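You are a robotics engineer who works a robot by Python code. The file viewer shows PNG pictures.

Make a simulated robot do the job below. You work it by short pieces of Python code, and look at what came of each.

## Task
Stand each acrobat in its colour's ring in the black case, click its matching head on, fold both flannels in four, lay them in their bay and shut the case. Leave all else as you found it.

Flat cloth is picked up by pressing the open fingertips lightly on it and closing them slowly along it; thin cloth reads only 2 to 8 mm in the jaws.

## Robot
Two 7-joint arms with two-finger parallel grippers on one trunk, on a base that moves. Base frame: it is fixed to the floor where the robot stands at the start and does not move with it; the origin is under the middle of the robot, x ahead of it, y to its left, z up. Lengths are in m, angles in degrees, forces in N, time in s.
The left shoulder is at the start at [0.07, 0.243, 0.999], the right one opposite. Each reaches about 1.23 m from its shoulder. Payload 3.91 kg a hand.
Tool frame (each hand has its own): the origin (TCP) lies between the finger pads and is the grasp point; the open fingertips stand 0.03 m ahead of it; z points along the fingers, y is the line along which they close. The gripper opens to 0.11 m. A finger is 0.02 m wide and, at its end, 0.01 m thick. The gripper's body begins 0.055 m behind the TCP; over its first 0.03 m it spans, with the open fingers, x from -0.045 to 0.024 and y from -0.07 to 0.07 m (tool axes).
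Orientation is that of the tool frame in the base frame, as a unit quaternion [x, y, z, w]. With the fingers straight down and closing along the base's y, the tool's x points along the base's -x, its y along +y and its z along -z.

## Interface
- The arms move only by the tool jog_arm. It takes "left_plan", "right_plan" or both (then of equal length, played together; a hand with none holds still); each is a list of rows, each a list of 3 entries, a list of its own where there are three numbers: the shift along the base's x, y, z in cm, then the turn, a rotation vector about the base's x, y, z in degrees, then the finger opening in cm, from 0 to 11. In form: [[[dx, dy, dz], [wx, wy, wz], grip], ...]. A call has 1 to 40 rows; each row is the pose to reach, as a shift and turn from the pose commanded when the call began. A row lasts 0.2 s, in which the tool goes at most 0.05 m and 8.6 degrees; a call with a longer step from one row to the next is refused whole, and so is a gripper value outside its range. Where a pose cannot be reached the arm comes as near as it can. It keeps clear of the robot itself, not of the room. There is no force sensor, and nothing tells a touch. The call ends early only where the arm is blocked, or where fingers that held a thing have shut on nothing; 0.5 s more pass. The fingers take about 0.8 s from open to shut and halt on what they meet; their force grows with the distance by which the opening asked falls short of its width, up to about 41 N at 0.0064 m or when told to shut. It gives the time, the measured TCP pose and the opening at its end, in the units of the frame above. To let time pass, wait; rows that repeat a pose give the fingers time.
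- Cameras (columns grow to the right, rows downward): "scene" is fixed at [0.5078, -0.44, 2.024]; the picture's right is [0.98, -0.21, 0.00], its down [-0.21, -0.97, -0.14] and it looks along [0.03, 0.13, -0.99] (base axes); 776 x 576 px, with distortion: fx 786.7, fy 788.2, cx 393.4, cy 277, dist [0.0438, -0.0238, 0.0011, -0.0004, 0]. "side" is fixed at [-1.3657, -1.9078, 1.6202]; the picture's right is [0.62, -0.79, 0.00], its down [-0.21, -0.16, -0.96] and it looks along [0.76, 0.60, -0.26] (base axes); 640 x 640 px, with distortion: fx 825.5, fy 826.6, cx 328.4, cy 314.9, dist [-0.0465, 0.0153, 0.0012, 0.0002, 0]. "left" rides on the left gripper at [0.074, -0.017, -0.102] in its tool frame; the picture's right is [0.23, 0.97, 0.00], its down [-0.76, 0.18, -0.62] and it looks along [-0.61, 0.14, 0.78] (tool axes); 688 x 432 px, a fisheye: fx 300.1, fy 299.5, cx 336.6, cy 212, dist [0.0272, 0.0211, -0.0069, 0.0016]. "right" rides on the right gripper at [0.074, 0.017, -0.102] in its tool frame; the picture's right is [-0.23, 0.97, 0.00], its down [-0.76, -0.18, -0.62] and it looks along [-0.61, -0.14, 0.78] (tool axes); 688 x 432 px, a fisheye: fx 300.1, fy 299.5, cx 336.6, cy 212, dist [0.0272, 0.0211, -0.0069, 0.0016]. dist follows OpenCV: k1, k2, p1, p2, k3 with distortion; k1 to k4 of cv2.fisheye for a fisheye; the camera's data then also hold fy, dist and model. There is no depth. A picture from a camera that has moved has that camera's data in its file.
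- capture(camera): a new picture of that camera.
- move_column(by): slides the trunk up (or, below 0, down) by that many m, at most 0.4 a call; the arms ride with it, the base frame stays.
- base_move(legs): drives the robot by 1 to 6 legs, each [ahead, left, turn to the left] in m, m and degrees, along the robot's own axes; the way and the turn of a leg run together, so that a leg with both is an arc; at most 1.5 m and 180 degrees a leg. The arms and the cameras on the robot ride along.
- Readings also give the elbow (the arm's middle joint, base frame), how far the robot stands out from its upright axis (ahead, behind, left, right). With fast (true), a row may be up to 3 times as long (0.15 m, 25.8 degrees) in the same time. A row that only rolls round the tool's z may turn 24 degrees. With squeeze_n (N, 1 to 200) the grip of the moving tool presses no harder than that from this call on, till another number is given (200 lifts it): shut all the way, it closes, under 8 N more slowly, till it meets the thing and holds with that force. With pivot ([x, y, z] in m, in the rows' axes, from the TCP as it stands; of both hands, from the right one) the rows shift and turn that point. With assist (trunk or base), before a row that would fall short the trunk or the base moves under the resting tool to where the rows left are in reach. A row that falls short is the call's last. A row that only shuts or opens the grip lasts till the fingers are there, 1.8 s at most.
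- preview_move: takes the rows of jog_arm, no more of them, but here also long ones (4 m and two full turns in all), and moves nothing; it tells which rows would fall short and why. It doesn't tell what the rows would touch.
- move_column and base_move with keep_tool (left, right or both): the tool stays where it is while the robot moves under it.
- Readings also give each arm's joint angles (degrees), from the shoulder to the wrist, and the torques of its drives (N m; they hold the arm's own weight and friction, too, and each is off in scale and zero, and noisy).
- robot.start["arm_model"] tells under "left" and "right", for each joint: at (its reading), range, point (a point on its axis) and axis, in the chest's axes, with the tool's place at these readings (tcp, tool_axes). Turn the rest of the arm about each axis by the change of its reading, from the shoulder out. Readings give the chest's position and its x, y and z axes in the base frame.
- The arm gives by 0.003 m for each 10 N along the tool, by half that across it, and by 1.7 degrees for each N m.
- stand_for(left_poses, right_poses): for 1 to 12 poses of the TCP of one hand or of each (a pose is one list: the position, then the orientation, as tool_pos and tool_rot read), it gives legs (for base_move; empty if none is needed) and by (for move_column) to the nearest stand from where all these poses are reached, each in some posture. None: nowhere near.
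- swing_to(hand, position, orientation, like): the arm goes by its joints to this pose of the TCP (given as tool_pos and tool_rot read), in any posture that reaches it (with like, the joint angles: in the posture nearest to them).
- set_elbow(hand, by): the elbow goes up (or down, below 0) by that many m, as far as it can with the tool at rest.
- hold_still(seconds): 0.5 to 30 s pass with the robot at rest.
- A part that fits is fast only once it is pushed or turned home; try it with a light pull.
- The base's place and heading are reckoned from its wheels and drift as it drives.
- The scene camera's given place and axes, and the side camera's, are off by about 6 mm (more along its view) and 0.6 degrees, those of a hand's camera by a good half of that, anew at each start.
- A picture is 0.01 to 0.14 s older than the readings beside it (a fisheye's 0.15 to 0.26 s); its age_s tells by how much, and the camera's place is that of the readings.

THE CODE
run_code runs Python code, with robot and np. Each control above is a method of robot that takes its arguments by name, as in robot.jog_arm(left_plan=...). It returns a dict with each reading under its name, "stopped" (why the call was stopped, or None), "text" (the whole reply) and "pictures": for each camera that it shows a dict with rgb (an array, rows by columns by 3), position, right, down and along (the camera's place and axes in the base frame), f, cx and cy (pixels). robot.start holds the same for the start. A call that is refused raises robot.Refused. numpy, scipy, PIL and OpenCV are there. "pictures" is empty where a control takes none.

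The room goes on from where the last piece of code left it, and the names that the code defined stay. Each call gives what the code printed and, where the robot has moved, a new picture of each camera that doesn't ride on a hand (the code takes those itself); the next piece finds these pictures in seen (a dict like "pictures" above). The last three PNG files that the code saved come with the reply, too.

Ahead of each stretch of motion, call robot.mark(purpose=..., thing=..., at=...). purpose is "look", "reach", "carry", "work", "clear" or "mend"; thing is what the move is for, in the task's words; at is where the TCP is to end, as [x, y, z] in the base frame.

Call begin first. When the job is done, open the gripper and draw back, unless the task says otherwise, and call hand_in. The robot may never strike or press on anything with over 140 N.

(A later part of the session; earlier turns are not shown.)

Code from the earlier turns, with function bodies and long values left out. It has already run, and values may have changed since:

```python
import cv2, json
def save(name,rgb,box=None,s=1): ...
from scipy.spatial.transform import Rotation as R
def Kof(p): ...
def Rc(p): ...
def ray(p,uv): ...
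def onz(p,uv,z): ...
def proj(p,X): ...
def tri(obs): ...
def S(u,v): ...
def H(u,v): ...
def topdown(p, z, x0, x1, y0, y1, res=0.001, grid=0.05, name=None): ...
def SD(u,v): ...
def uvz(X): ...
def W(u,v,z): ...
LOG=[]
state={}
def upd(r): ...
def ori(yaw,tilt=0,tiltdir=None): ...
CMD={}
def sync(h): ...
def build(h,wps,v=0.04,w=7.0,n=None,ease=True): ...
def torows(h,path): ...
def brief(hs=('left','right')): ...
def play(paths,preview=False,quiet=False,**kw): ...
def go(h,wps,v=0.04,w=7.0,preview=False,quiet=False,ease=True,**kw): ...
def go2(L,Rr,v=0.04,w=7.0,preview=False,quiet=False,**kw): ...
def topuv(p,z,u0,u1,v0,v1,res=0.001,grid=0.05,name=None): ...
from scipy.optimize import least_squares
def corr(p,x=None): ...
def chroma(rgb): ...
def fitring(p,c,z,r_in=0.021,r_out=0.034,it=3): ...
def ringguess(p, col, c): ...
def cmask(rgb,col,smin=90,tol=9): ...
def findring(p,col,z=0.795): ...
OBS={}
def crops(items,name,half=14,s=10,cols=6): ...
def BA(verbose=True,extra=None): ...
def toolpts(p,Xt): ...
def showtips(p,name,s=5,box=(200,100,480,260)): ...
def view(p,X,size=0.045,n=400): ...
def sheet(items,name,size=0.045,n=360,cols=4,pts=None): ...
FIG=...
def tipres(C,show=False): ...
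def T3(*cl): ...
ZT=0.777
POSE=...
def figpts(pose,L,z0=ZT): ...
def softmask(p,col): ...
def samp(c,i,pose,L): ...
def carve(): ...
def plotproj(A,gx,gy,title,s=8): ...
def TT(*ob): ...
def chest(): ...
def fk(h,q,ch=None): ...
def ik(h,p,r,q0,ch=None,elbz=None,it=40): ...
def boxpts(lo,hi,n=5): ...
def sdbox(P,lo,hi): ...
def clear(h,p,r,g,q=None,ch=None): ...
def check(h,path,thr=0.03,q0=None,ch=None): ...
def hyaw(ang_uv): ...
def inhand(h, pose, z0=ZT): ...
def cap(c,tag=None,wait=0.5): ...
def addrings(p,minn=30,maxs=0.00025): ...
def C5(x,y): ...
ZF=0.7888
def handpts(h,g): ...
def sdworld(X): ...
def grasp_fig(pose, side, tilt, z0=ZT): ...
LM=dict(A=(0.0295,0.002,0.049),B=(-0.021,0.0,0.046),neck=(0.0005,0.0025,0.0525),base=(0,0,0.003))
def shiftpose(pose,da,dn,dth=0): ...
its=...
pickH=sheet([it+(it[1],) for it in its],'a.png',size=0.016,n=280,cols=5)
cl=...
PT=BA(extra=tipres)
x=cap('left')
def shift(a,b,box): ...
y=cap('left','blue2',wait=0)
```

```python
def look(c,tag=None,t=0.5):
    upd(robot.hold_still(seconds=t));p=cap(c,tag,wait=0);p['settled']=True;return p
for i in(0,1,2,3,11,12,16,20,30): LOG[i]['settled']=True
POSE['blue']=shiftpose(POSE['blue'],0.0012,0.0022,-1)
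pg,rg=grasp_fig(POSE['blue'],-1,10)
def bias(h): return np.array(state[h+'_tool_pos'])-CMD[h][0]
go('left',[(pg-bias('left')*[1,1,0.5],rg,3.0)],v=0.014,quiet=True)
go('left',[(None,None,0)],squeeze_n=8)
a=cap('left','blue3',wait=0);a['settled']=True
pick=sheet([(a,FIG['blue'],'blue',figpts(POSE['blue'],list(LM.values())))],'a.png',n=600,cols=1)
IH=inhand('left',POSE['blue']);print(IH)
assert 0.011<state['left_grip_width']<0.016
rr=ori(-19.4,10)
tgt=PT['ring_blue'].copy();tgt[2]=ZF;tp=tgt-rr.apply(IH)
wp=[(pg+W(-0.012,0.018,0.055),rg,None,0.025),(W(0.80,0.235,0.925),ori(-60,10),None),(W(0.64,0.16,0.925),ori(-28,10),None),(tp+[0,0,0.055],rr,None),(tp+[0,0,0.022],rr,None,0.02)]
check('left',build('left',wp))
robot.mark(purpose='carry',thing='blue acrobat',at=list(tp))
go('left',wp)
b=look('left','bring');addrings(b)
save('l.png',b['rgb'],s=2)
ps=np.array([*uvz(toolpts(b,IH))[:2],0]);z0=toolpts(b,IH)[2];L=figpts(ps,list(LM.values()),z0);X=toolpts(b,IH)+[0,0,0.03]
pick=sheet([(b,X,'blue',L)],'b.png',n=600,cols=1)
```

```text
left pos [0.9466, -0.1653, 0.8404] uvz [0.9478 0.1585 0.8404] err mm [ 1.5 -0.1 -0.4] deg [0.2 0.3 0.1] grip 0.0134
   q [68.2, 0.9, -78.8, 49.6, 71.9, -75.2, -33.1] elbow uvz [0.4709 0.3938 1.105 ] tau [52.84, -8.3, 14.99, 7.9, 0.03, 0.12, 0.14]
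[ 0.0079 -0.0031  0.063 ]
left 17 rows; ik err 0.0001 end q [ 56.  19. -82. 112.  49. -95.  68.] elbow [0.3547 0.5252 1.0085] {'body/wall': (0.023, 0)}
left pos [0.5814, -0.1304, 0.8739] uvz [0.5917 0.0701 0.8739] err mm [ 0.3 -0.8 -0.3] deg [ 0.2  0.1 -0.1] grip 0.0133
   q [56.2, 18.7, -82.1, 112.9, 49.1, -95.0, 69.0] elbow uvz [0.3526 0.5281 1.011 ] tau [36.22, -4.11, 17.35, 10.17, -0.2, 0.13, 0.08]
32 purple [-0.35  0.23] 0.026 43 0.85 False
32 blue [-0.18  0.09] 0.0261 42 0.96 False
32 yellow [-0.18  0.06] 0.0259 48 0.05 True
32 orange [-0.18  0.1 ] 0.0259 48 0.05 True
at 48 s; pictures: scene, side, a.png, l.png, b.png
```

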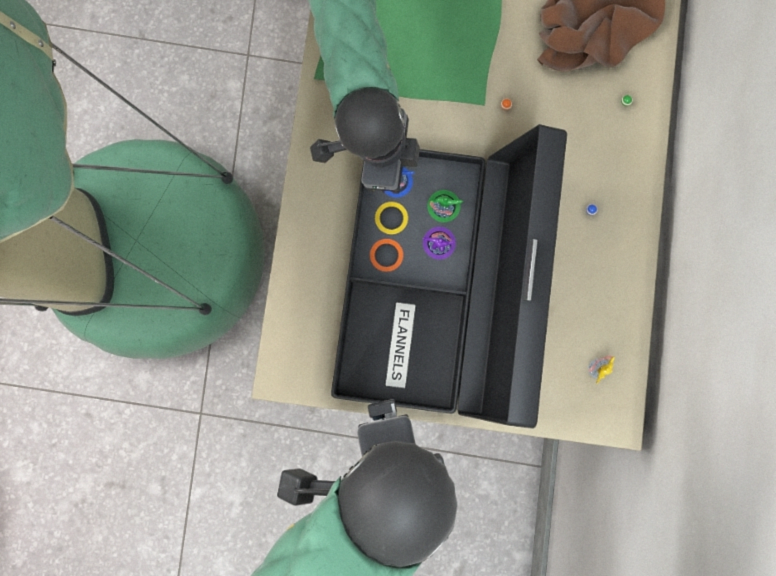

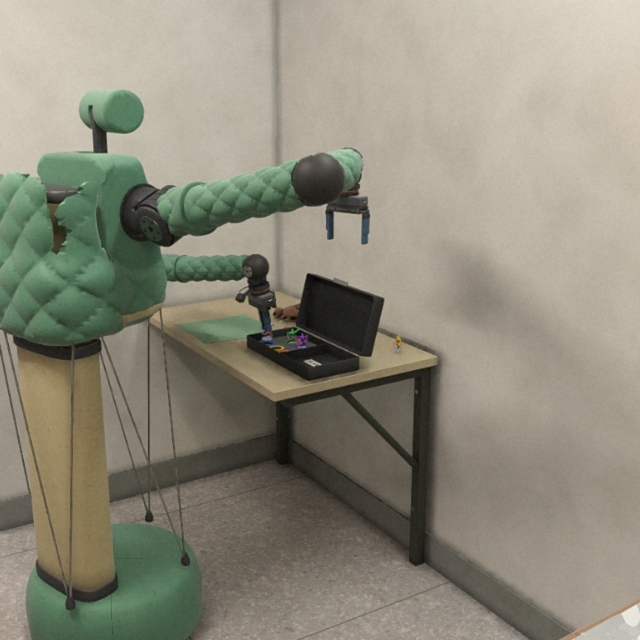

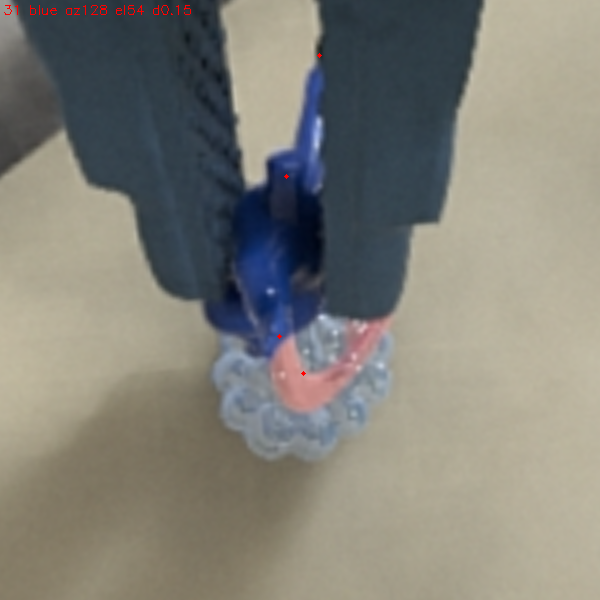

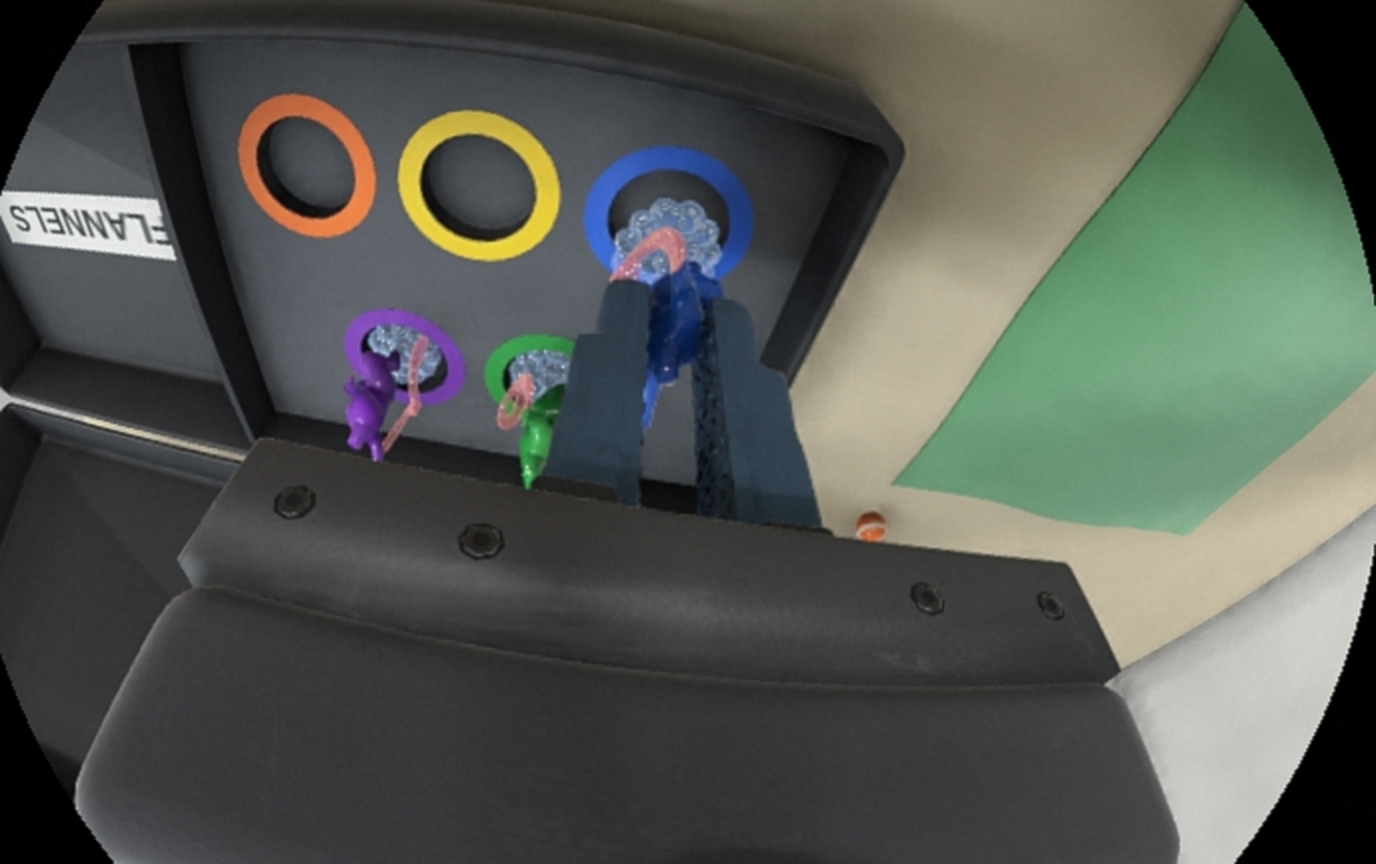

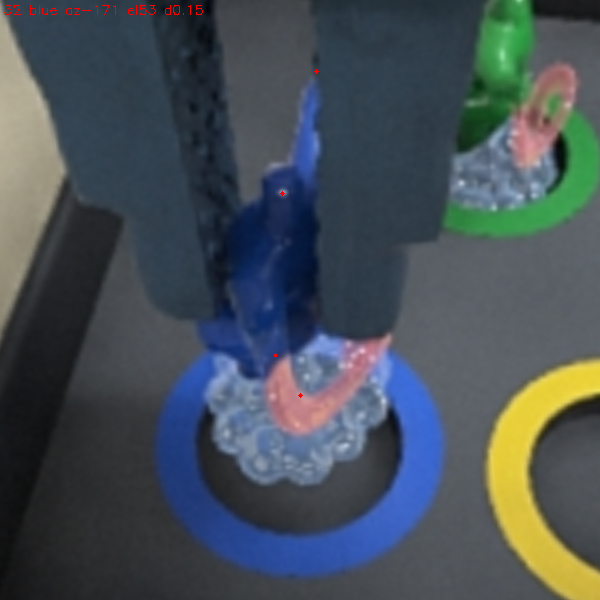

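```python
tp=tp+[0,0,0.0003]-bias('left')*[1,1,0]
go('left',[(tp+[0,0,0.008],rr,None,0.012),(tp,rr,None,0.005)],ease=False)
zt=rr.apply([0,0,1])
robot.mark(purpose='clear',thing='blue acrobat',at=list(tp-0.045*zt))
go('left',[(None,None,3.0)],quiet=True)
b=cap('left','brel',wait=0);b['settled']=True
POSE['blue_r']=np.array([*uvz(tgt)[:2],0.]);X=tgt+[0,0,0.03];L=figpts(POSE['blue_r'],list(LM.values()),ZF)
pick=sheet([(b,X,'blue',L)],'b.png',n=600,cols=1)
sync('right')
for tilt in(0,-12,-20):
    pg,rg=grasp_fig(POSE['yellow'],-1,tilt);zt=rg.apply([0,0,1])
    wp=[(W(0.86,-0.27,1.10),ori(-95,tilt),3.5),(pg-0.10*zt,rg,3.5),(pg-0.033*zt,rg,3.5,0.025),(pg,rg,3.2)]
    check('right',build('right',wp),thr=0.05)
```

```text
left pos [0.5811, -0.1296, 0.8525] uvz [0.5912 0.0708 0.8525] err mm [ 0.4 -0.2  0. ] deg [ 0.2  0.1 -0.1] grip 0.0133
   q [55.0, 18.8, -83.0, 111.8, 47.7, -93.5, 68.4] elbow uvz [0.3466 0.5271 1.002 ] tau [35.98, -4.88, 17.31, 10.64, -0.32, 0.15, 0.2]
right 24 rows; ik err 0.0547 end q [-66. 147.  13.  81. -42.  35. -37.] elbow [ 0.6523 -0.3339  1.4523] {'fing/table': (0.033, 23), 'body/wall': (0.026, 23), 'cam/wall': (0.013, 23), 'flange/wall': (0.046, 19), 'wrist/wall': (0.032, 19), 'forearm/wall': (0.032, 23)}
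right 24 rows; ik err 0.0425 end q [-66. 144.  13.  83. -32.  26. -49.] elbow [ 0.6459 -0.3641  1.4452] {'fing/table': (0.032, 23), 'body/lid': (0.04, 19), 'body/wall': (0.032, 23), 'cam/wall': (0.023, 23)}
right 24 rows; ik err 0.0460 end q [-66. 139.  15.  85. -23.  21. -61.] elbow [ 0.6359 -0.3995  1.436 ] {'fing/table': (0.031, 23), 'body/lid': (0.029, 19), 'body/wall': (0.037, 23), 'cam/wall': (0.031, 23), 'wrist/lid': (0.045, 23)}
at 50 s; pictures: scene, side, b.png
```

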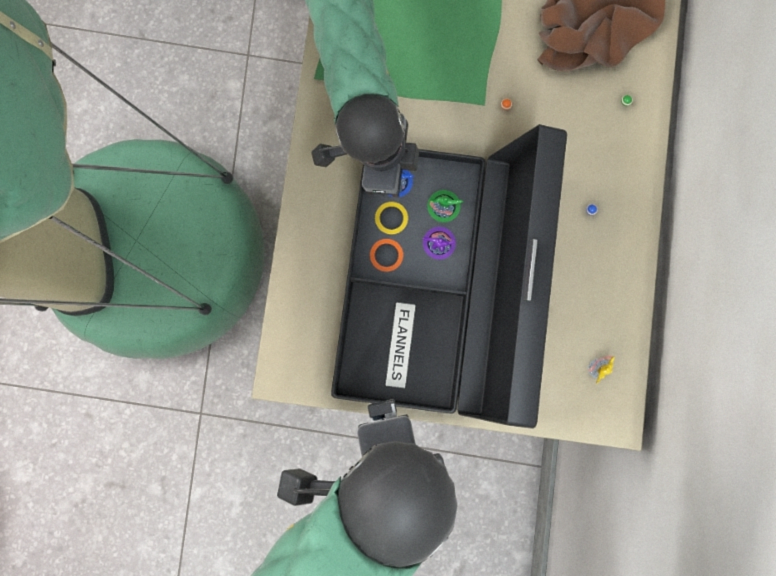

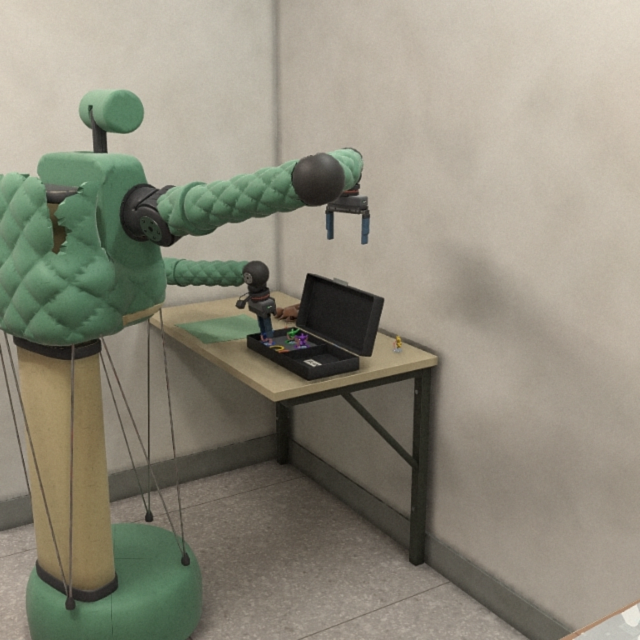

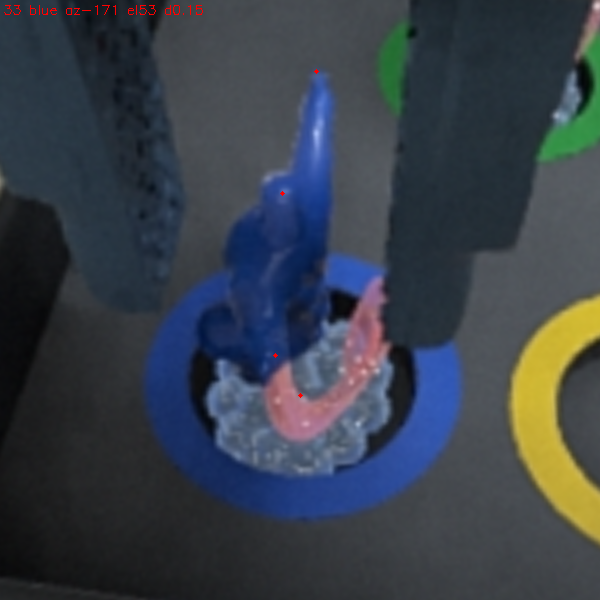

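```python
tilt=-12
pg,rg=grasp_fig(POSE['yellow'],-1,tilt);zt=rg.apply([0,0,1])
wp=[(W(0.86,-0.27,1.10),ori(-95,tilt),3.5),(pg-0.10*zt,rg,3.5),(pg-0.033*zt,rg,3.5,0.025),(pg,rg,3.2)]
r=go('right',wp,preview=True);print({k:v for k,v in r.items() if k not in('pictures',)})
for ez in(1.2,1.25,1.3,1.35,1.4):
    q,e=ik('right',pg,rg,[80,25,-60,70,-110,70,-30],elbz=ez,it=100);print(ez,np.round(q),round(e,4),uvz(fk('right',q)[2][3]),{k:round(v,3) for k,v in clear('right',pg,rg,3,q).items() if v<0.06})
```

```text
right hand would fall short: row 24 (row 24: joint 1, 2 at its end (1 is at the shoulder); short by 0.016 m and 0.0 degrees; another posture of the arm reaches the last pose; with assist the robot looks for a place from which the rows are in reach)
{'stopped': None, 'text': 'right hand would fall short: row 24 (row 24: joint 1, 2 at its end (1 is at the shoulder); short by 0.016 m and 0.0 degrees; another posture of the arm reaches the last pose; with assist the robot looks for a place from which the rows are in reach)', 'right hand would fall short': 'row 24 (row 24: joint 1, 2 at its end (1 is at the shoulder); short by 0.016 m and 0.0 degrees; another posture of the arm reaches the last pose; with assist the robot looks for a place from which the rows are in reach)'}
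1.2 [ 72.  59. -93.  83. -92.  59. -24.] 0.0 [ 0.5717 -0.5303  1.2   ] {'fing/table': 0.032, 'fing/wall': 0.057, 'body/lid': 0.058, 'body/wall': 0.032, 'cam/wall': 0.023, 'flange/wall': 0.058, 'wrist/lid': 0.058, 'wrist/wall': 0.05, 'forearm/lid': 0.03}
1.25 [  84.   58. -111.   83.  -85.   52.  -24.] 0.0002 [ 0.5894 -0.5178  1.25  ] {'fing/table': 0.032, 'fing/wall': 0.057, 'body/lid': 0.058, 'body/wall': 0.032, 'cam/wall': 0.023, 'flange/wall': 0.058, 'wrist/lid': 0.058, 'wrist/wall': 0.05, 'forearm/lid': 0.041}
1.3 [  94.   55. -128.   83.  -76.   45.  -26.] 0.0 [ 0.6075 -0.4946  1.3   ] {'fing/table': 0.032, 'fing/wall': 0.057, 'body/lid': 0.058, 'body/wall': 0.032, 'cam/wall': 0.023, 'flange/wall': 0.058, 'wrist/lid': 0.058, 'wrist/wall': 0.05, 'forearm/lid': 0.05}
1.35 [ 103.   49. -144.   83.  -65.   38.  -30.] 0.0 [ 0.6259 -0.4578  1.35  ] {'fing/table': 0.032, 'fing/wall': 0.057, 'body/lid': 0.058, 'body/wall': 0.032, 'cam/wall': 0.023, 'flange/wall': 0.058, 'wrist/lid': 0.058, 'wrist/wall': 0.05, 'forearm/lid': 0.057}
1.4 [ 109.   43. -147.   84.  -50.   31.  -37.] 0.0821 [ 0.6384 -0.4129  1.4044] {'fing/table': 0.032, 'fing/wall': 0.057, 'body/lid': 0.058, 'body/wall': 0.032, 'cam/wall': 0.023, 'flange/wall': 0.058, 'wrist/lid': 0.058, 'wrist/wall': 0.05, 'forearm/wall': 0.052}
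at 50 s; pictures: scene, side
```

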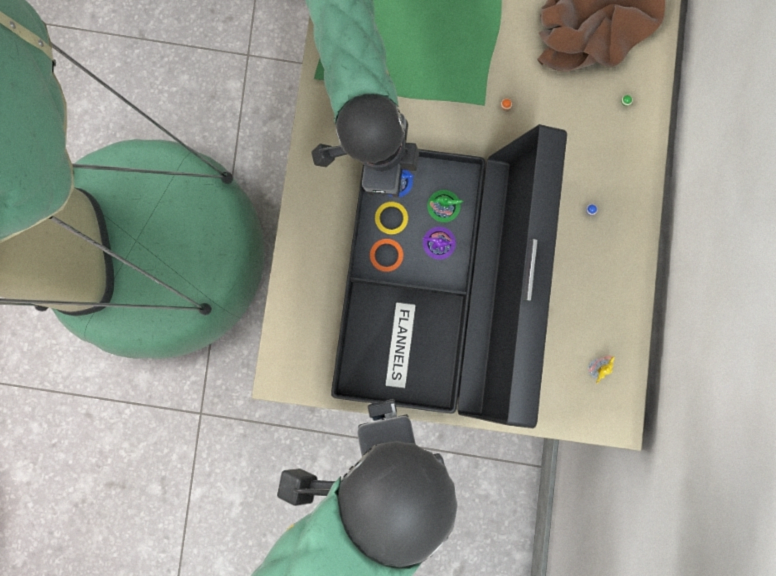

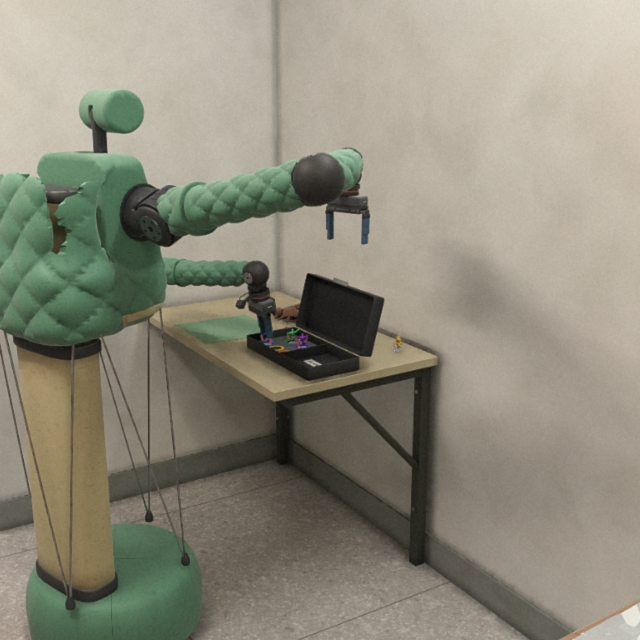

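```python
zt=rr.apply([0,0,1]);pw=W(0.60,0.215,0.96)
robot.mark(purpose='clear',thing='blue acrobat',at=list(pw))
go('left',[(tp-0.05*zt,None,3.5,0.025),(pw,ori(-25,5),3.5)])
c=look('left','wait1');addrings(c);save('l.png',c['rgb'],s=2)
ps=W(0.87,-0.25,1.13);rs=ori(-125,-8)
qs,e=ik('right',ps,rs,[95,55,-110,85,-80,70,-30],elbz=1.36,it=100);print(np.round(qs),e,uvz(fk('right',qs)[2][3]))
q0=np.array(state['right_joint angles'])
for t in np.linspace(0,1,9):
    q=q0+(qs-q0)*t;P_,Rm,pts=fk('right',q);print(round(t,2),uvz(P_),uvz(pts[3]),np.round(Rm[:,2],2),{k:round(v,3) for k,v in clear('right',P_,R.from_matrix(Rm),11,q).items() if v<0.08})
wp=[(pg-0.10*rg.apply([0,0,1]),rg,3.5),(pg,rg,3.2)]
sv=CMD['right'];CMD['right']=[ps,rs,11];check('right',build('right',wp),thr=0.05,q0=qs);CMD['right']=sv
```

```text
left pos [0.638, 0.0038, 0.9598] uvz [0.6005 0.2155 0.9598] err mm [ 0.7  0.3 -0.2] deg [ 0.2  0.1 -0.1] grip 0.0354
   q [61.5, 31.5, -74.6, 116.8, 63.7, -97.2, 54.3] elbow uvz [0.3038 0.6307 1.079 ] tau [37.48, 0.36, 18.08, 7.1, -0.15, 0.09, 0.09]
34 green [0.01 0.04] 0.026 38 0.72 False
34 purple [-0.01  0.26] 0.0261 43 0.49 False
34 blue [0.16 0.01] 0.0261 46 1.58 False
34 yellow [0.16 0.15] 0.0259 48 0.05 True
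34 orange [0.23 0.33] 0.0259 48 0.09 True
[ 112.   72. -115.  101.  -80.   78.  -28.] 8.992842295274528e-07 [ 0.4976 -0.6153  1.36  ]
0.0 [ 0.6341 -0.3334  1.2349] [ 0.3014 -0.7076  1.4342] [ 0. -0. -1.] {}
0.12 [ 0.6582 -0.3468  1.2091] [ 0.3037 -0.7169  1.3884] [ 0.03  0.09 -1.  ] {}
0.25 [ 0.6844 -0.347   1.1812] [ 0.3184 -0.7177  1.3476] [ 0.04  0.17 -0.98] {}
0.38 [ 0.7128 -0.3352  1.155 ] [ 0.3433 -0.7108  1.3157] [ 0.05  0.23 -0.97] {}
0.5 [ 0.7427 -0.315   1.1334] [ 0.3753 -0.6975  1.2959] [ 0.06  0.26 -0.96] {}
0.62 [ 0.7735 -0.2908  1.1188] [ 0.4107 -0.6795  1.2902] [ 0.05  0.27 -0.96] {}
0.75 [ 0.8049 -0.2683  1.1125] [ 0.4455 -0.6586  1.2994] [ 0.06  0.25 -0.97] {'fing/lid': 0.077}
0.88 [ 0.837  -0.253   1.1157] [ 0.4757 -0.6366  1.3232] [ 0.06  0.19 -0.98] {'fing/lid': 0.078}
1.0 [ 0.87 -0.25  1.13] [ 0.4976 -0.6153  1.36  ] [ 0.08  0.11 -0.99] {}
right 9 rows; ik err 0.0000 end q [  89.   57. -119.   83.  -81.   49.  -25.] elbow [ 0.5976 -0.5073  1.2742] {'fing/lid': (0.046, 2), 'fing/table': (0.032, 8), 'body/lid': (0.041, 5), 'body/wall': (0.032, 8), 'cam/wall': (0.023, 8), 'forearm/lid': (0.045, 8)}
at 53 s; pictures: scene, side, l.png
```

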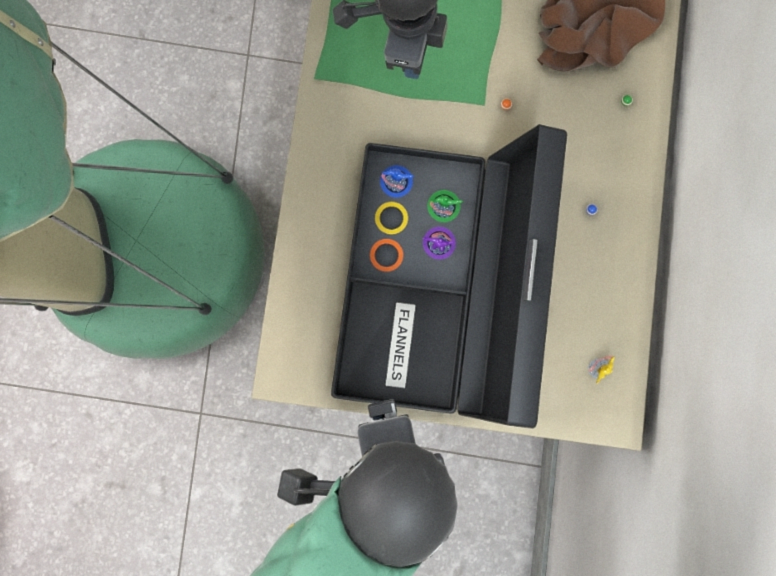

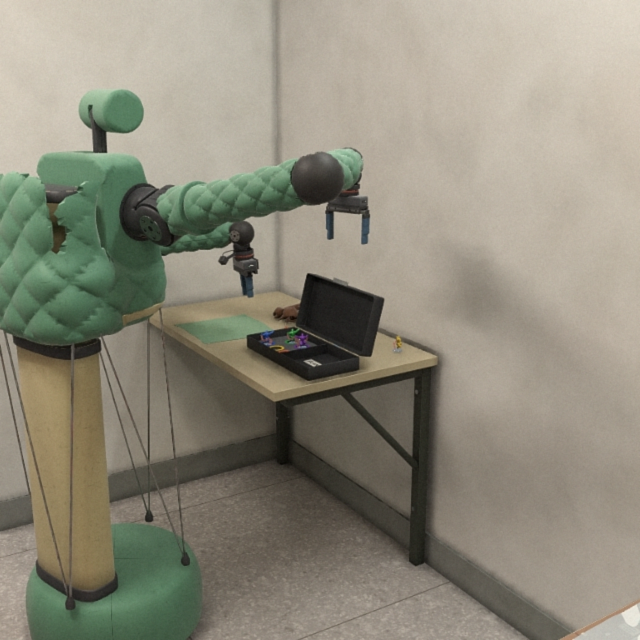

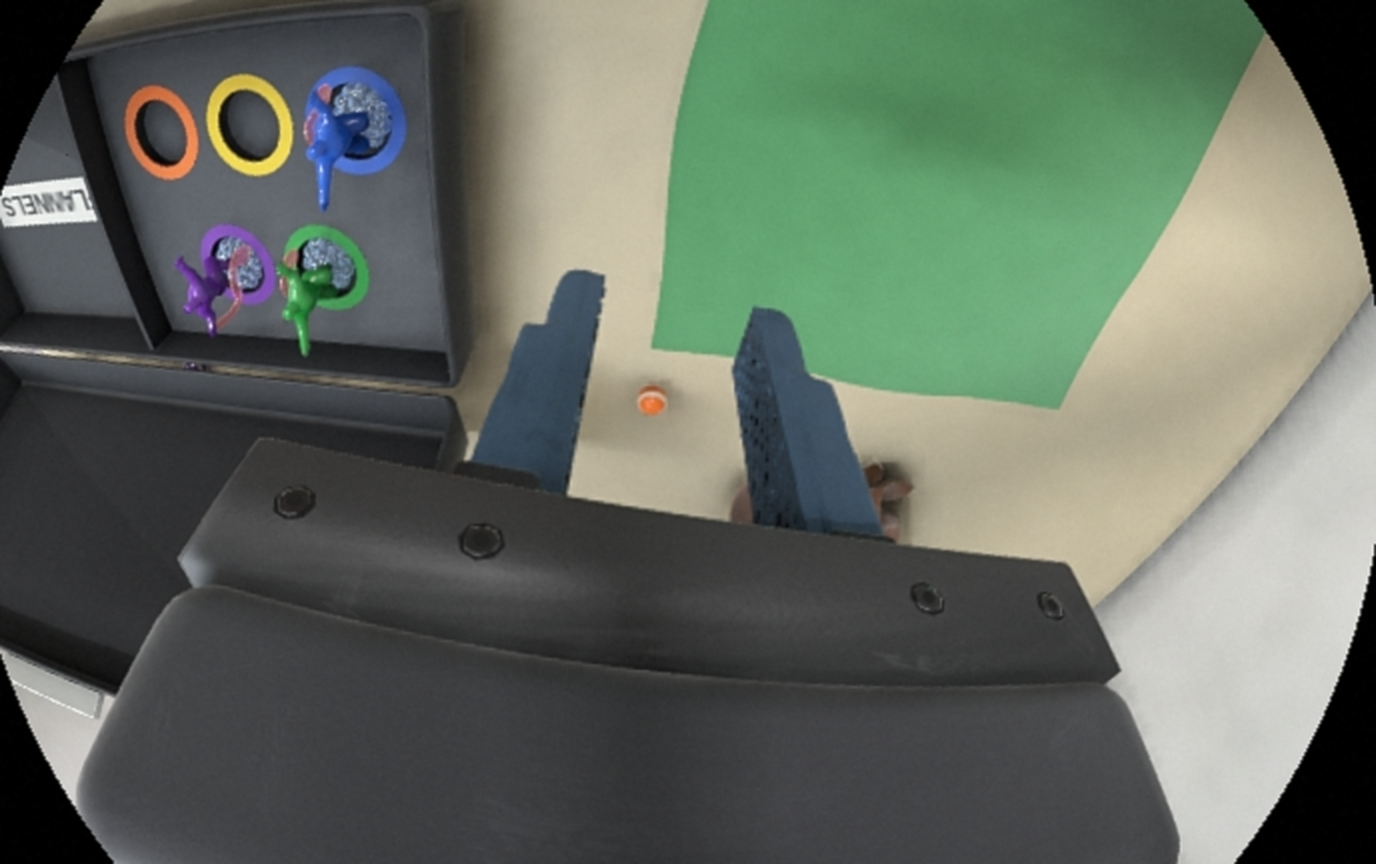

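```python
ps=W(0.90,-0.22,1.12)
qs,e=ik('right',ps,rs,qs,elbz=1.35,it=100)
robot.mark(purpose='reach',thing='yellow acrobat',at=list(pg))
r=upd(robot.swing_to(hand='right',position=[float(x) for x in ps],orientation=[float(x) for x in rs.as_quat()],like=[float(x) for x in qs]));print(r['stopped'])
sync('right');brief(['right'])
c=cap('right','y0');save('r.png',c['rgb'],s=2)
zt=rg.apply([0,0,1])
wp=[(pg-0.10*zt+W(0.012,0,0),rg,3.5),(pg-0.033*zt,rg,3.5,0.025)]
check('right',build('right',wp+[(pg,rg,3.2)]),thr=0.05);go('right',wp+[(pg,rg,3.2)],preview=True)
```

```text
None
right pos [0.7754, -0.5059, 1.1204] uvz [ 0.8994 -0.2196  1.1204] err mm [0. 0. 0.] deg [0. 0. 0.] grip 0.1101
   q [102.6, 69.0, -104.1, 98.8, -82.8, 79.2, -26.2] elbow uvz [ 0.5214 -0.5956  1.34  ] tau [25.31, -10.77, 16.21, -2.43, -0.08, -0.1, 0.12]
right 10 rows; ik err 0.0000 end q [  83.   58. -110.   83.  -86.   53.  -24.] elbow [ 0.5888 -0.5192  1.2469] {'fing/table': (0.032, 9), 'fing/wall': (0.046, 3), 'body/lid': (0.045, 7), 'body/wall': (0.029, 5), 'cam/wall': (0.019, 5), 'wrist/wall': (0.046, 4), 'forearm/lid': (0.04, 9)}
every row is in reach
at 60 s; pictures: scene, side, r.png
```

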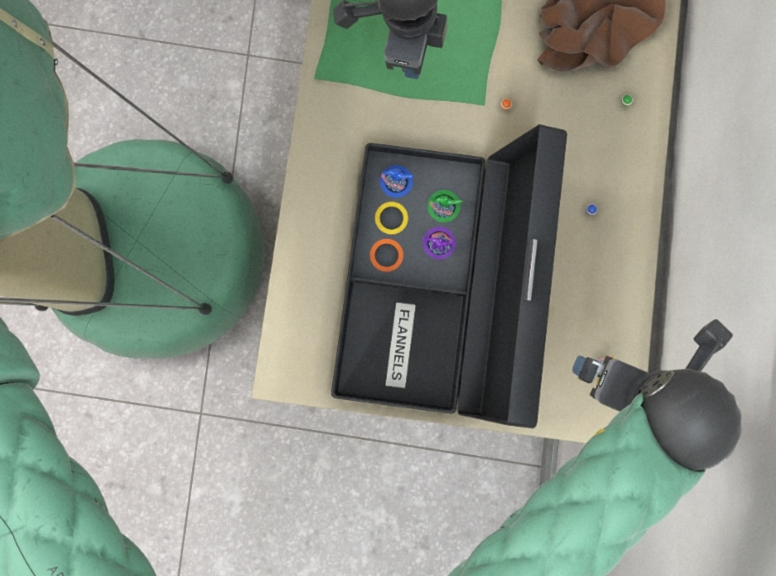

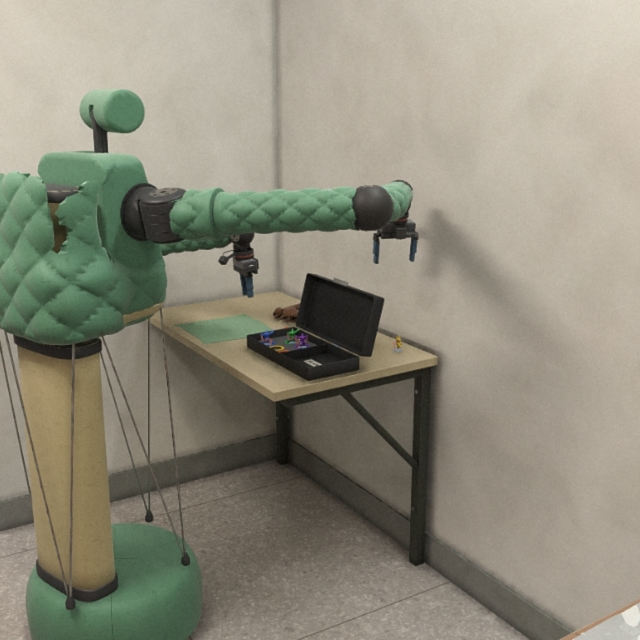

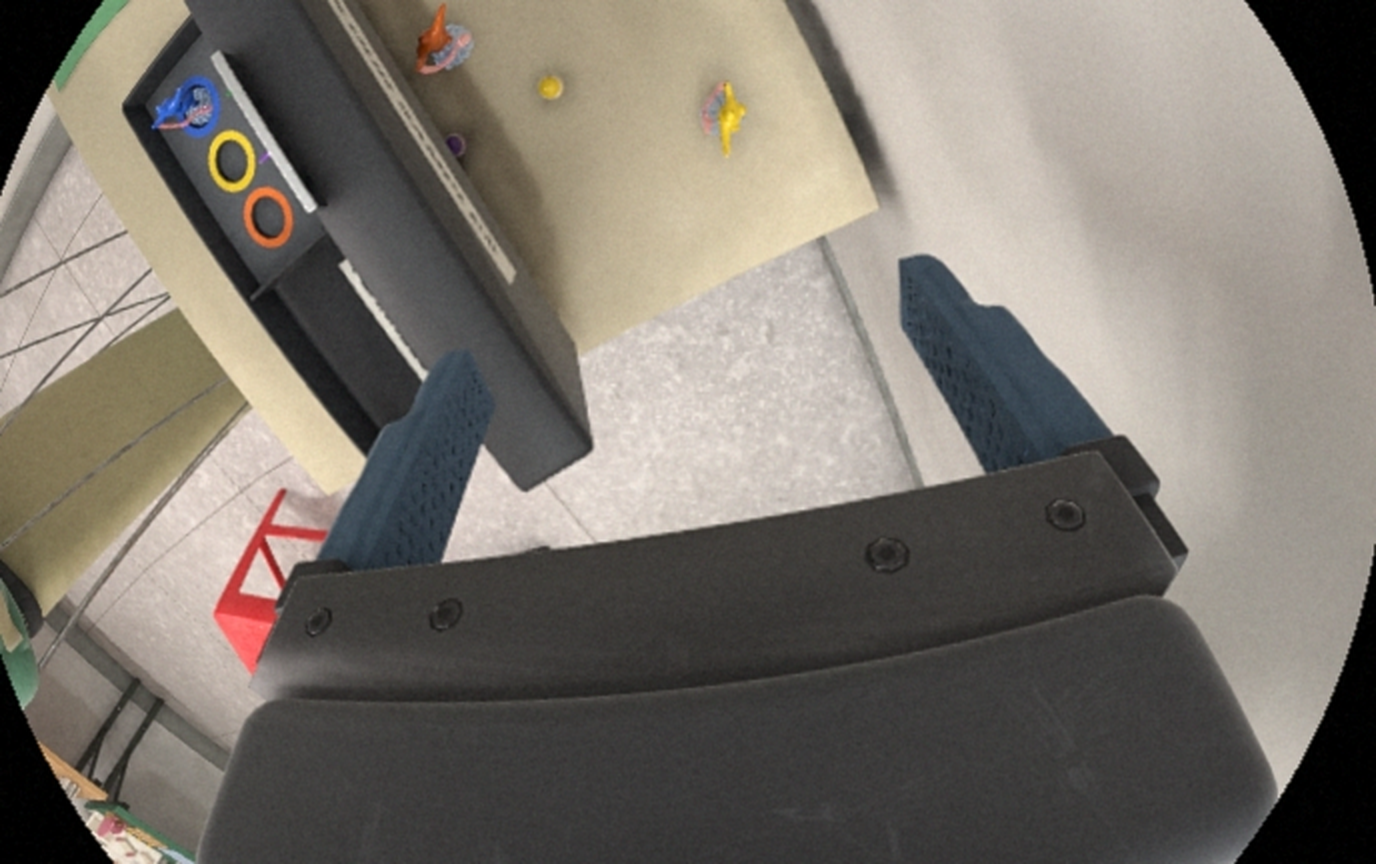

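```python
wp=[(pg-0.10*zt+W(0.006,0,0),rg,3.5),(pg-0.033*zt,rg,3.5,0.025)]
go('right',wp,v=0.035)
a=look('right','y1');save('r.png',a['rgb'],s=2)
pick=sheet([(a,FIG['yellow'],'yellow',figpts(POSE['yellow'],list(LM.values()))),(c,FIG['orange'],'orange')],'b.png',n=700,cols=2)
```

```text
right pos [0.8238, -0.4995, 0.8722] uvz [ 0.9429 -0.1975  0.8722] err mm [-0.3 -0.4 -0.4] deg [-0.3  0.3  0.2] grip 0.035
   q [84.6, 61.0, -108.0, 86.9, -87.0, 55.9, -22.8] elbow uvz [ 0.5723 -0.5384  1.263 ] tau [28.54, 1.75, 15.2, -1.5, -0.05, -0.37, 0.11]
at 63 s; pictures: scene, side, r.png, b.png
```

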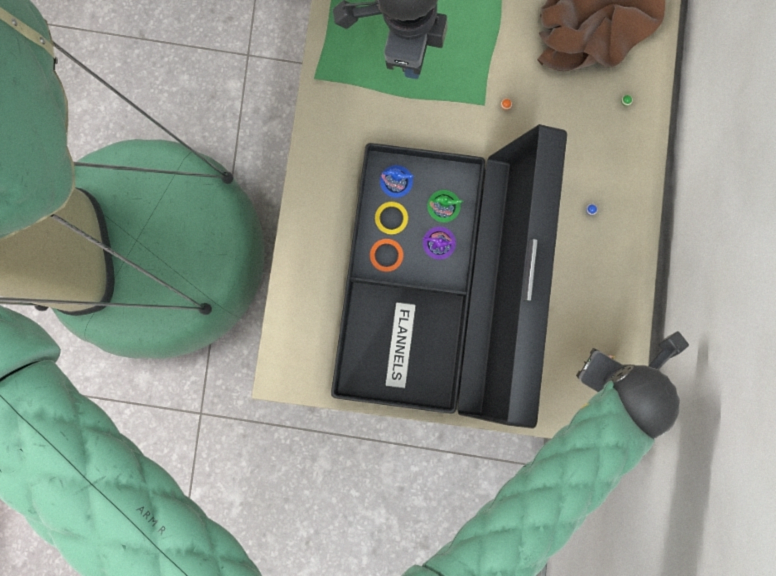

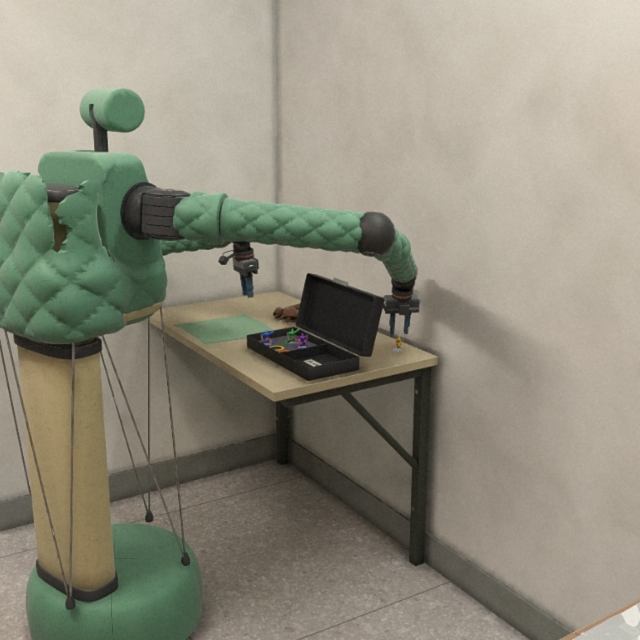

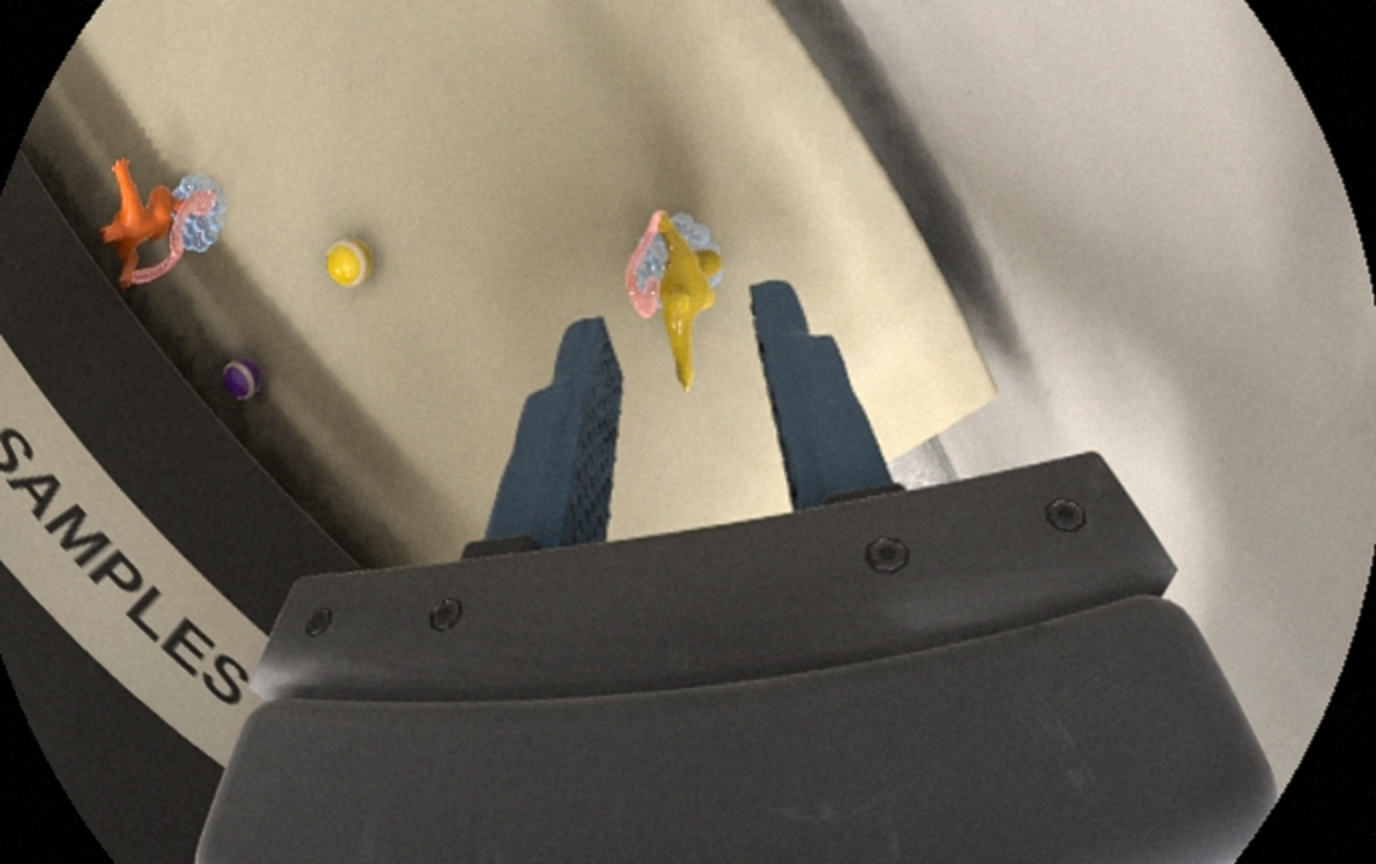

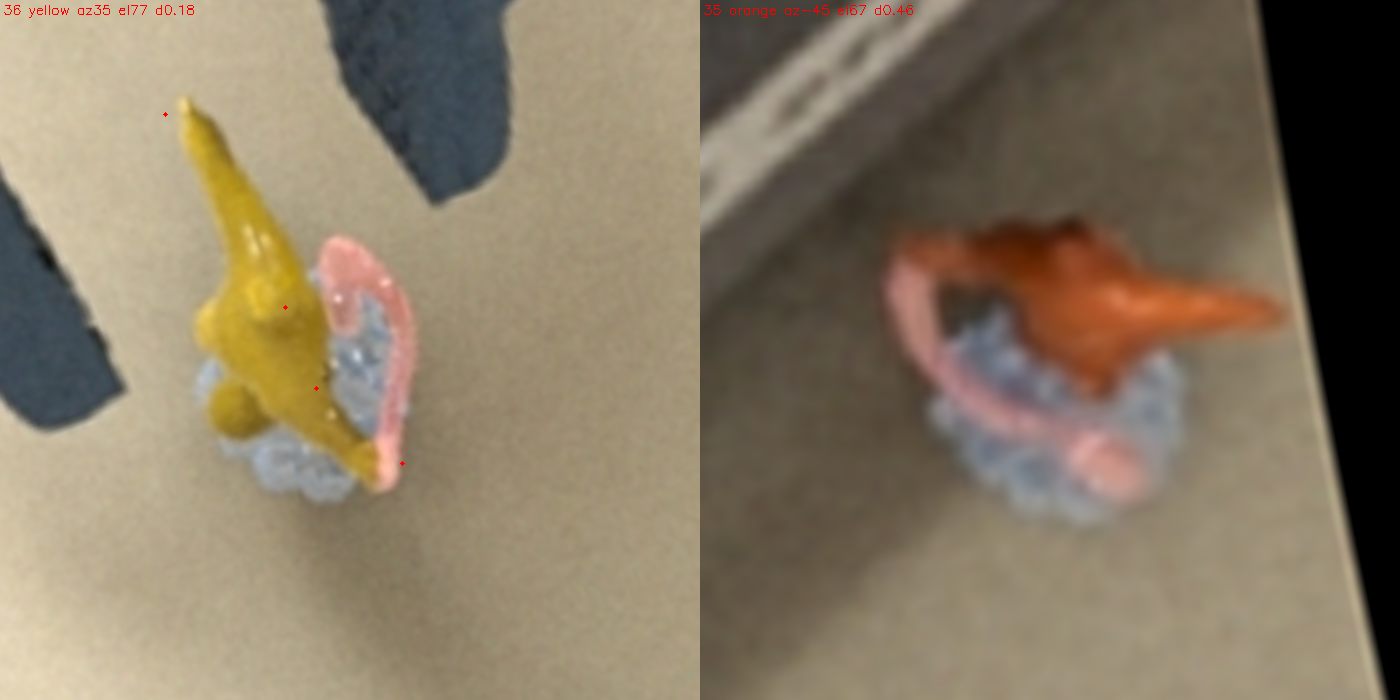

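```python
LM=dict(A=(0.0295,0.002,0.049),B=(-0.022,0.002,0.045),neck=(0.001,0.003,0.053),base=(0,0,0.003))
def fitpose(pose,obs,z0=ZT):
    def f(x): return np.concatenate([proj(corr(LOG[i]),figpts(x,LM[n],z0))-uv for n,(i,uv) in obs])
    o=least_squares(f,pose,x_scale=[.001,.001,.05]);print(o.x,np.degrees(o.x[2]),np.round(o.fun,1));return o.x
POSE['yellow']=fitpose(POSE['yellow'],[('A',pick(185,100)),('neck',pick(272,299)),('base',pick(306,388)),('B',pick(376,470))])
pg,rg=grasp_fig(POSE['yellow'],-1,tilt)
print(clear('right',pg,rg,3.0)['cam/wall'])
go('right',[(pg+0.016*-rg.apply([0,0,1])-bias('right'),rg,3.2),(pg-bias('right'),rg,3.0)],v=0.014,quiet=True)
go('right',[(None,None,0)],squeeze_n=8)
a=cap('right','y2',wait=0);a['settled']=True
pick=sheet([(a,FIG['yellow'],'yellow',figpts(POSE['yellow'],list(LM.values())))],'a.png',n=600,cols=1)
IH=inhand('right',POSE['yellow']);print(IH)
rr=ori(-19.4,tilt)
tgt=PT['ring_yellow'].copy();tgt[2]=ZF;tp=tgt-rr.apply(IH)
wp=[(pg+W(-0.004,-0.01,0.05),rg,None,0.025),(W(0.915,-0.20,1.04),ori(-120,tilt),None),(W(0.83,-0.18,1.125),ori(-90,tilt),None),(W(0.68,-0.10,1.10),ori(-45,tilt),None),(tp+[0,0,0.09],rr,None),(tp+[0,0,0.022],rr,None,0.025)]
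path=build('right',wp);check('right',path,thr=0.05)
print(min(sdworld((p+r.apply(IH))[None])['lid'][0] for p,r,g in path))
go('right',wp,preview=True)
```

```text
[ 0.9447 -0.1855 -2.0594] -117.99406782298966 [ 1.2  0.9 -0.8  0.6 -1.8  0.6  1.  -1.8]
0.01923212599705537
right pos [0.8274, -0.4944, 0.8406] uvz [ 0.9446 -0.1915  0.8406] err mm [ 0.1  0.  -0.5] deg [ 0.   0.6 -0.1] grip 0.0133
   q [83.7, 59.3, -110.1, 85.5, -87.6, 53.0, -17.4] elbow uvz [ 0.581  -0.5269  1.253 ] tau [28.83, 2.71, 15.07, -1.97, -0.08, -0.38, 0.02]
[-0.0076 -0.0023  0.0634]
right 26 rows; ik err 0.0001 end q [  84.   51. -111.  120.  -95.   70.  -92.] elbow [ 0.6281 -0.4555  1.2442] {'fing/case': (0.045, 25), 'fing/table': (0.043, 0), 'body/lid': (0.038, 2), 'body/wall': (0.035, 0), 'cam/wall': (0.02, 0), 'forearm/lid': (0.047, 0)}
0.046713832275636906
every row is in reach
at 66 s; pictures: scene, side, a.png
```

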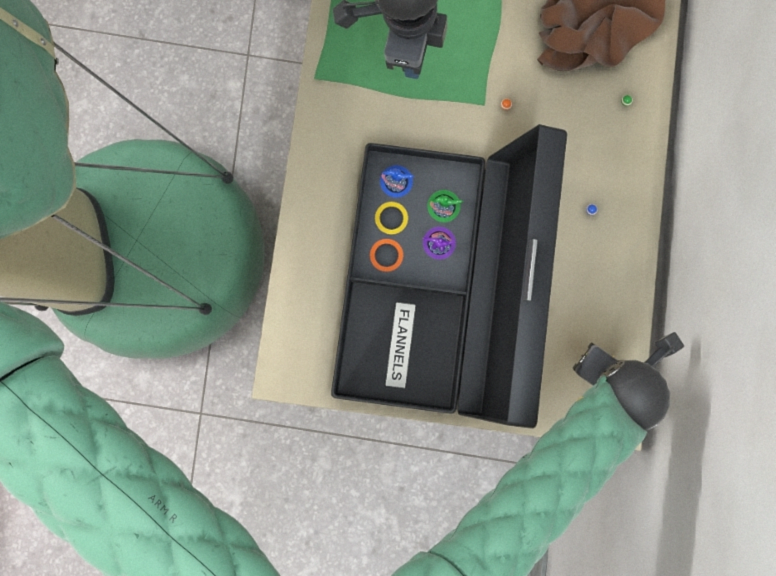

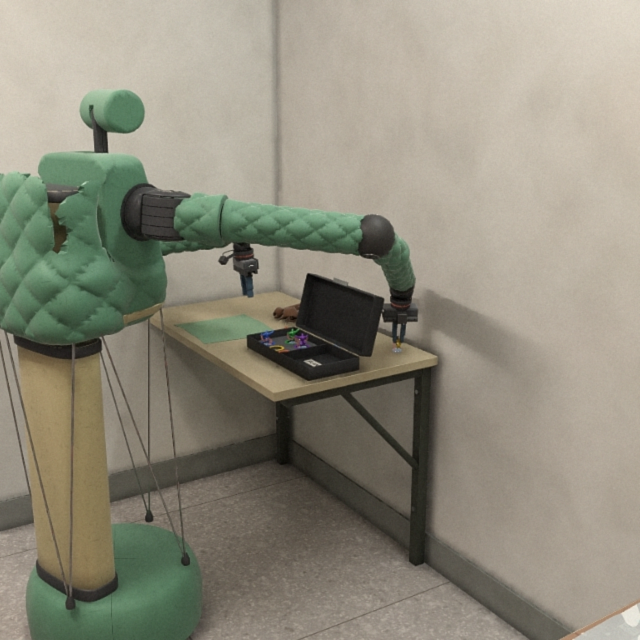

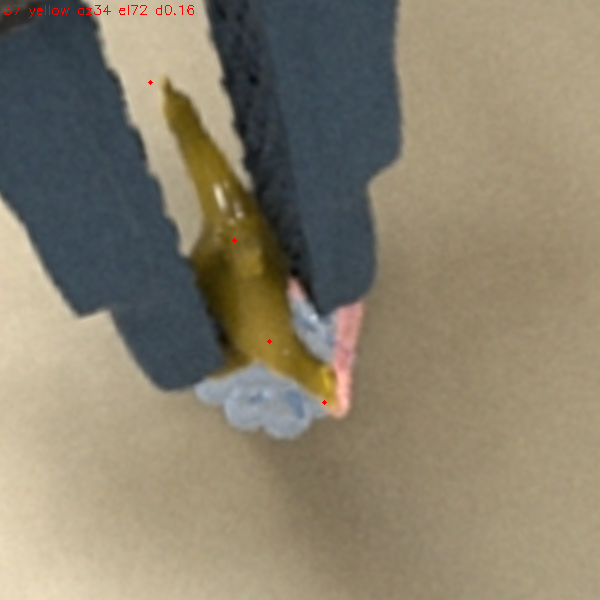

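```python
robot.mark(purpose='carry',thing='yellow acrobat',at=list(tp))
go('right',wp)
b=look('right','yring');addrings(b)
save('l.png',b['rgb'],s=2)
ps=np.array([*uvz(toolpts(b,IH))[:2],0]);z0=toolpts(b,IH)[2];L=figpts(ps,list(LM.values()),z0);X=toolpts(b,IH)+[0,0,0.03]
c=cap('left','yring',wait=0);c['settled']=True
pick=sheet([(b,X,'yellow',L),(c,X,'yellow',L)],'b.png',n=600,cols=2)
```

```text
right pos [0.5701, -0.1905, 0.8739] uvz [0.601  0.0097 0.8739] err mm [ 0.7 -0.5 -0.5] deg [-0.3 -0.3  0.1] grip 0.0133
   q [83.5, 50.8, -110.9, 121.1, -95.9, 70.1, -90.6] elbow uvz [ 0.6229 -0.4592  1.245 ] tau [26.95, 1.09, 13.65, 3.75, 0.13, -0.19, 0.14]
38 blue [ 0.5  -0.83] 0.0259 47 0.75 False
38 yellow [ 0.76 -0.8 ] 0.0262 34 0.38 False
38 orange [ 0.34 -0.74] 0.026 48 0.05 True
at 73 s; pictures: scene, side, l.png, b.png
```

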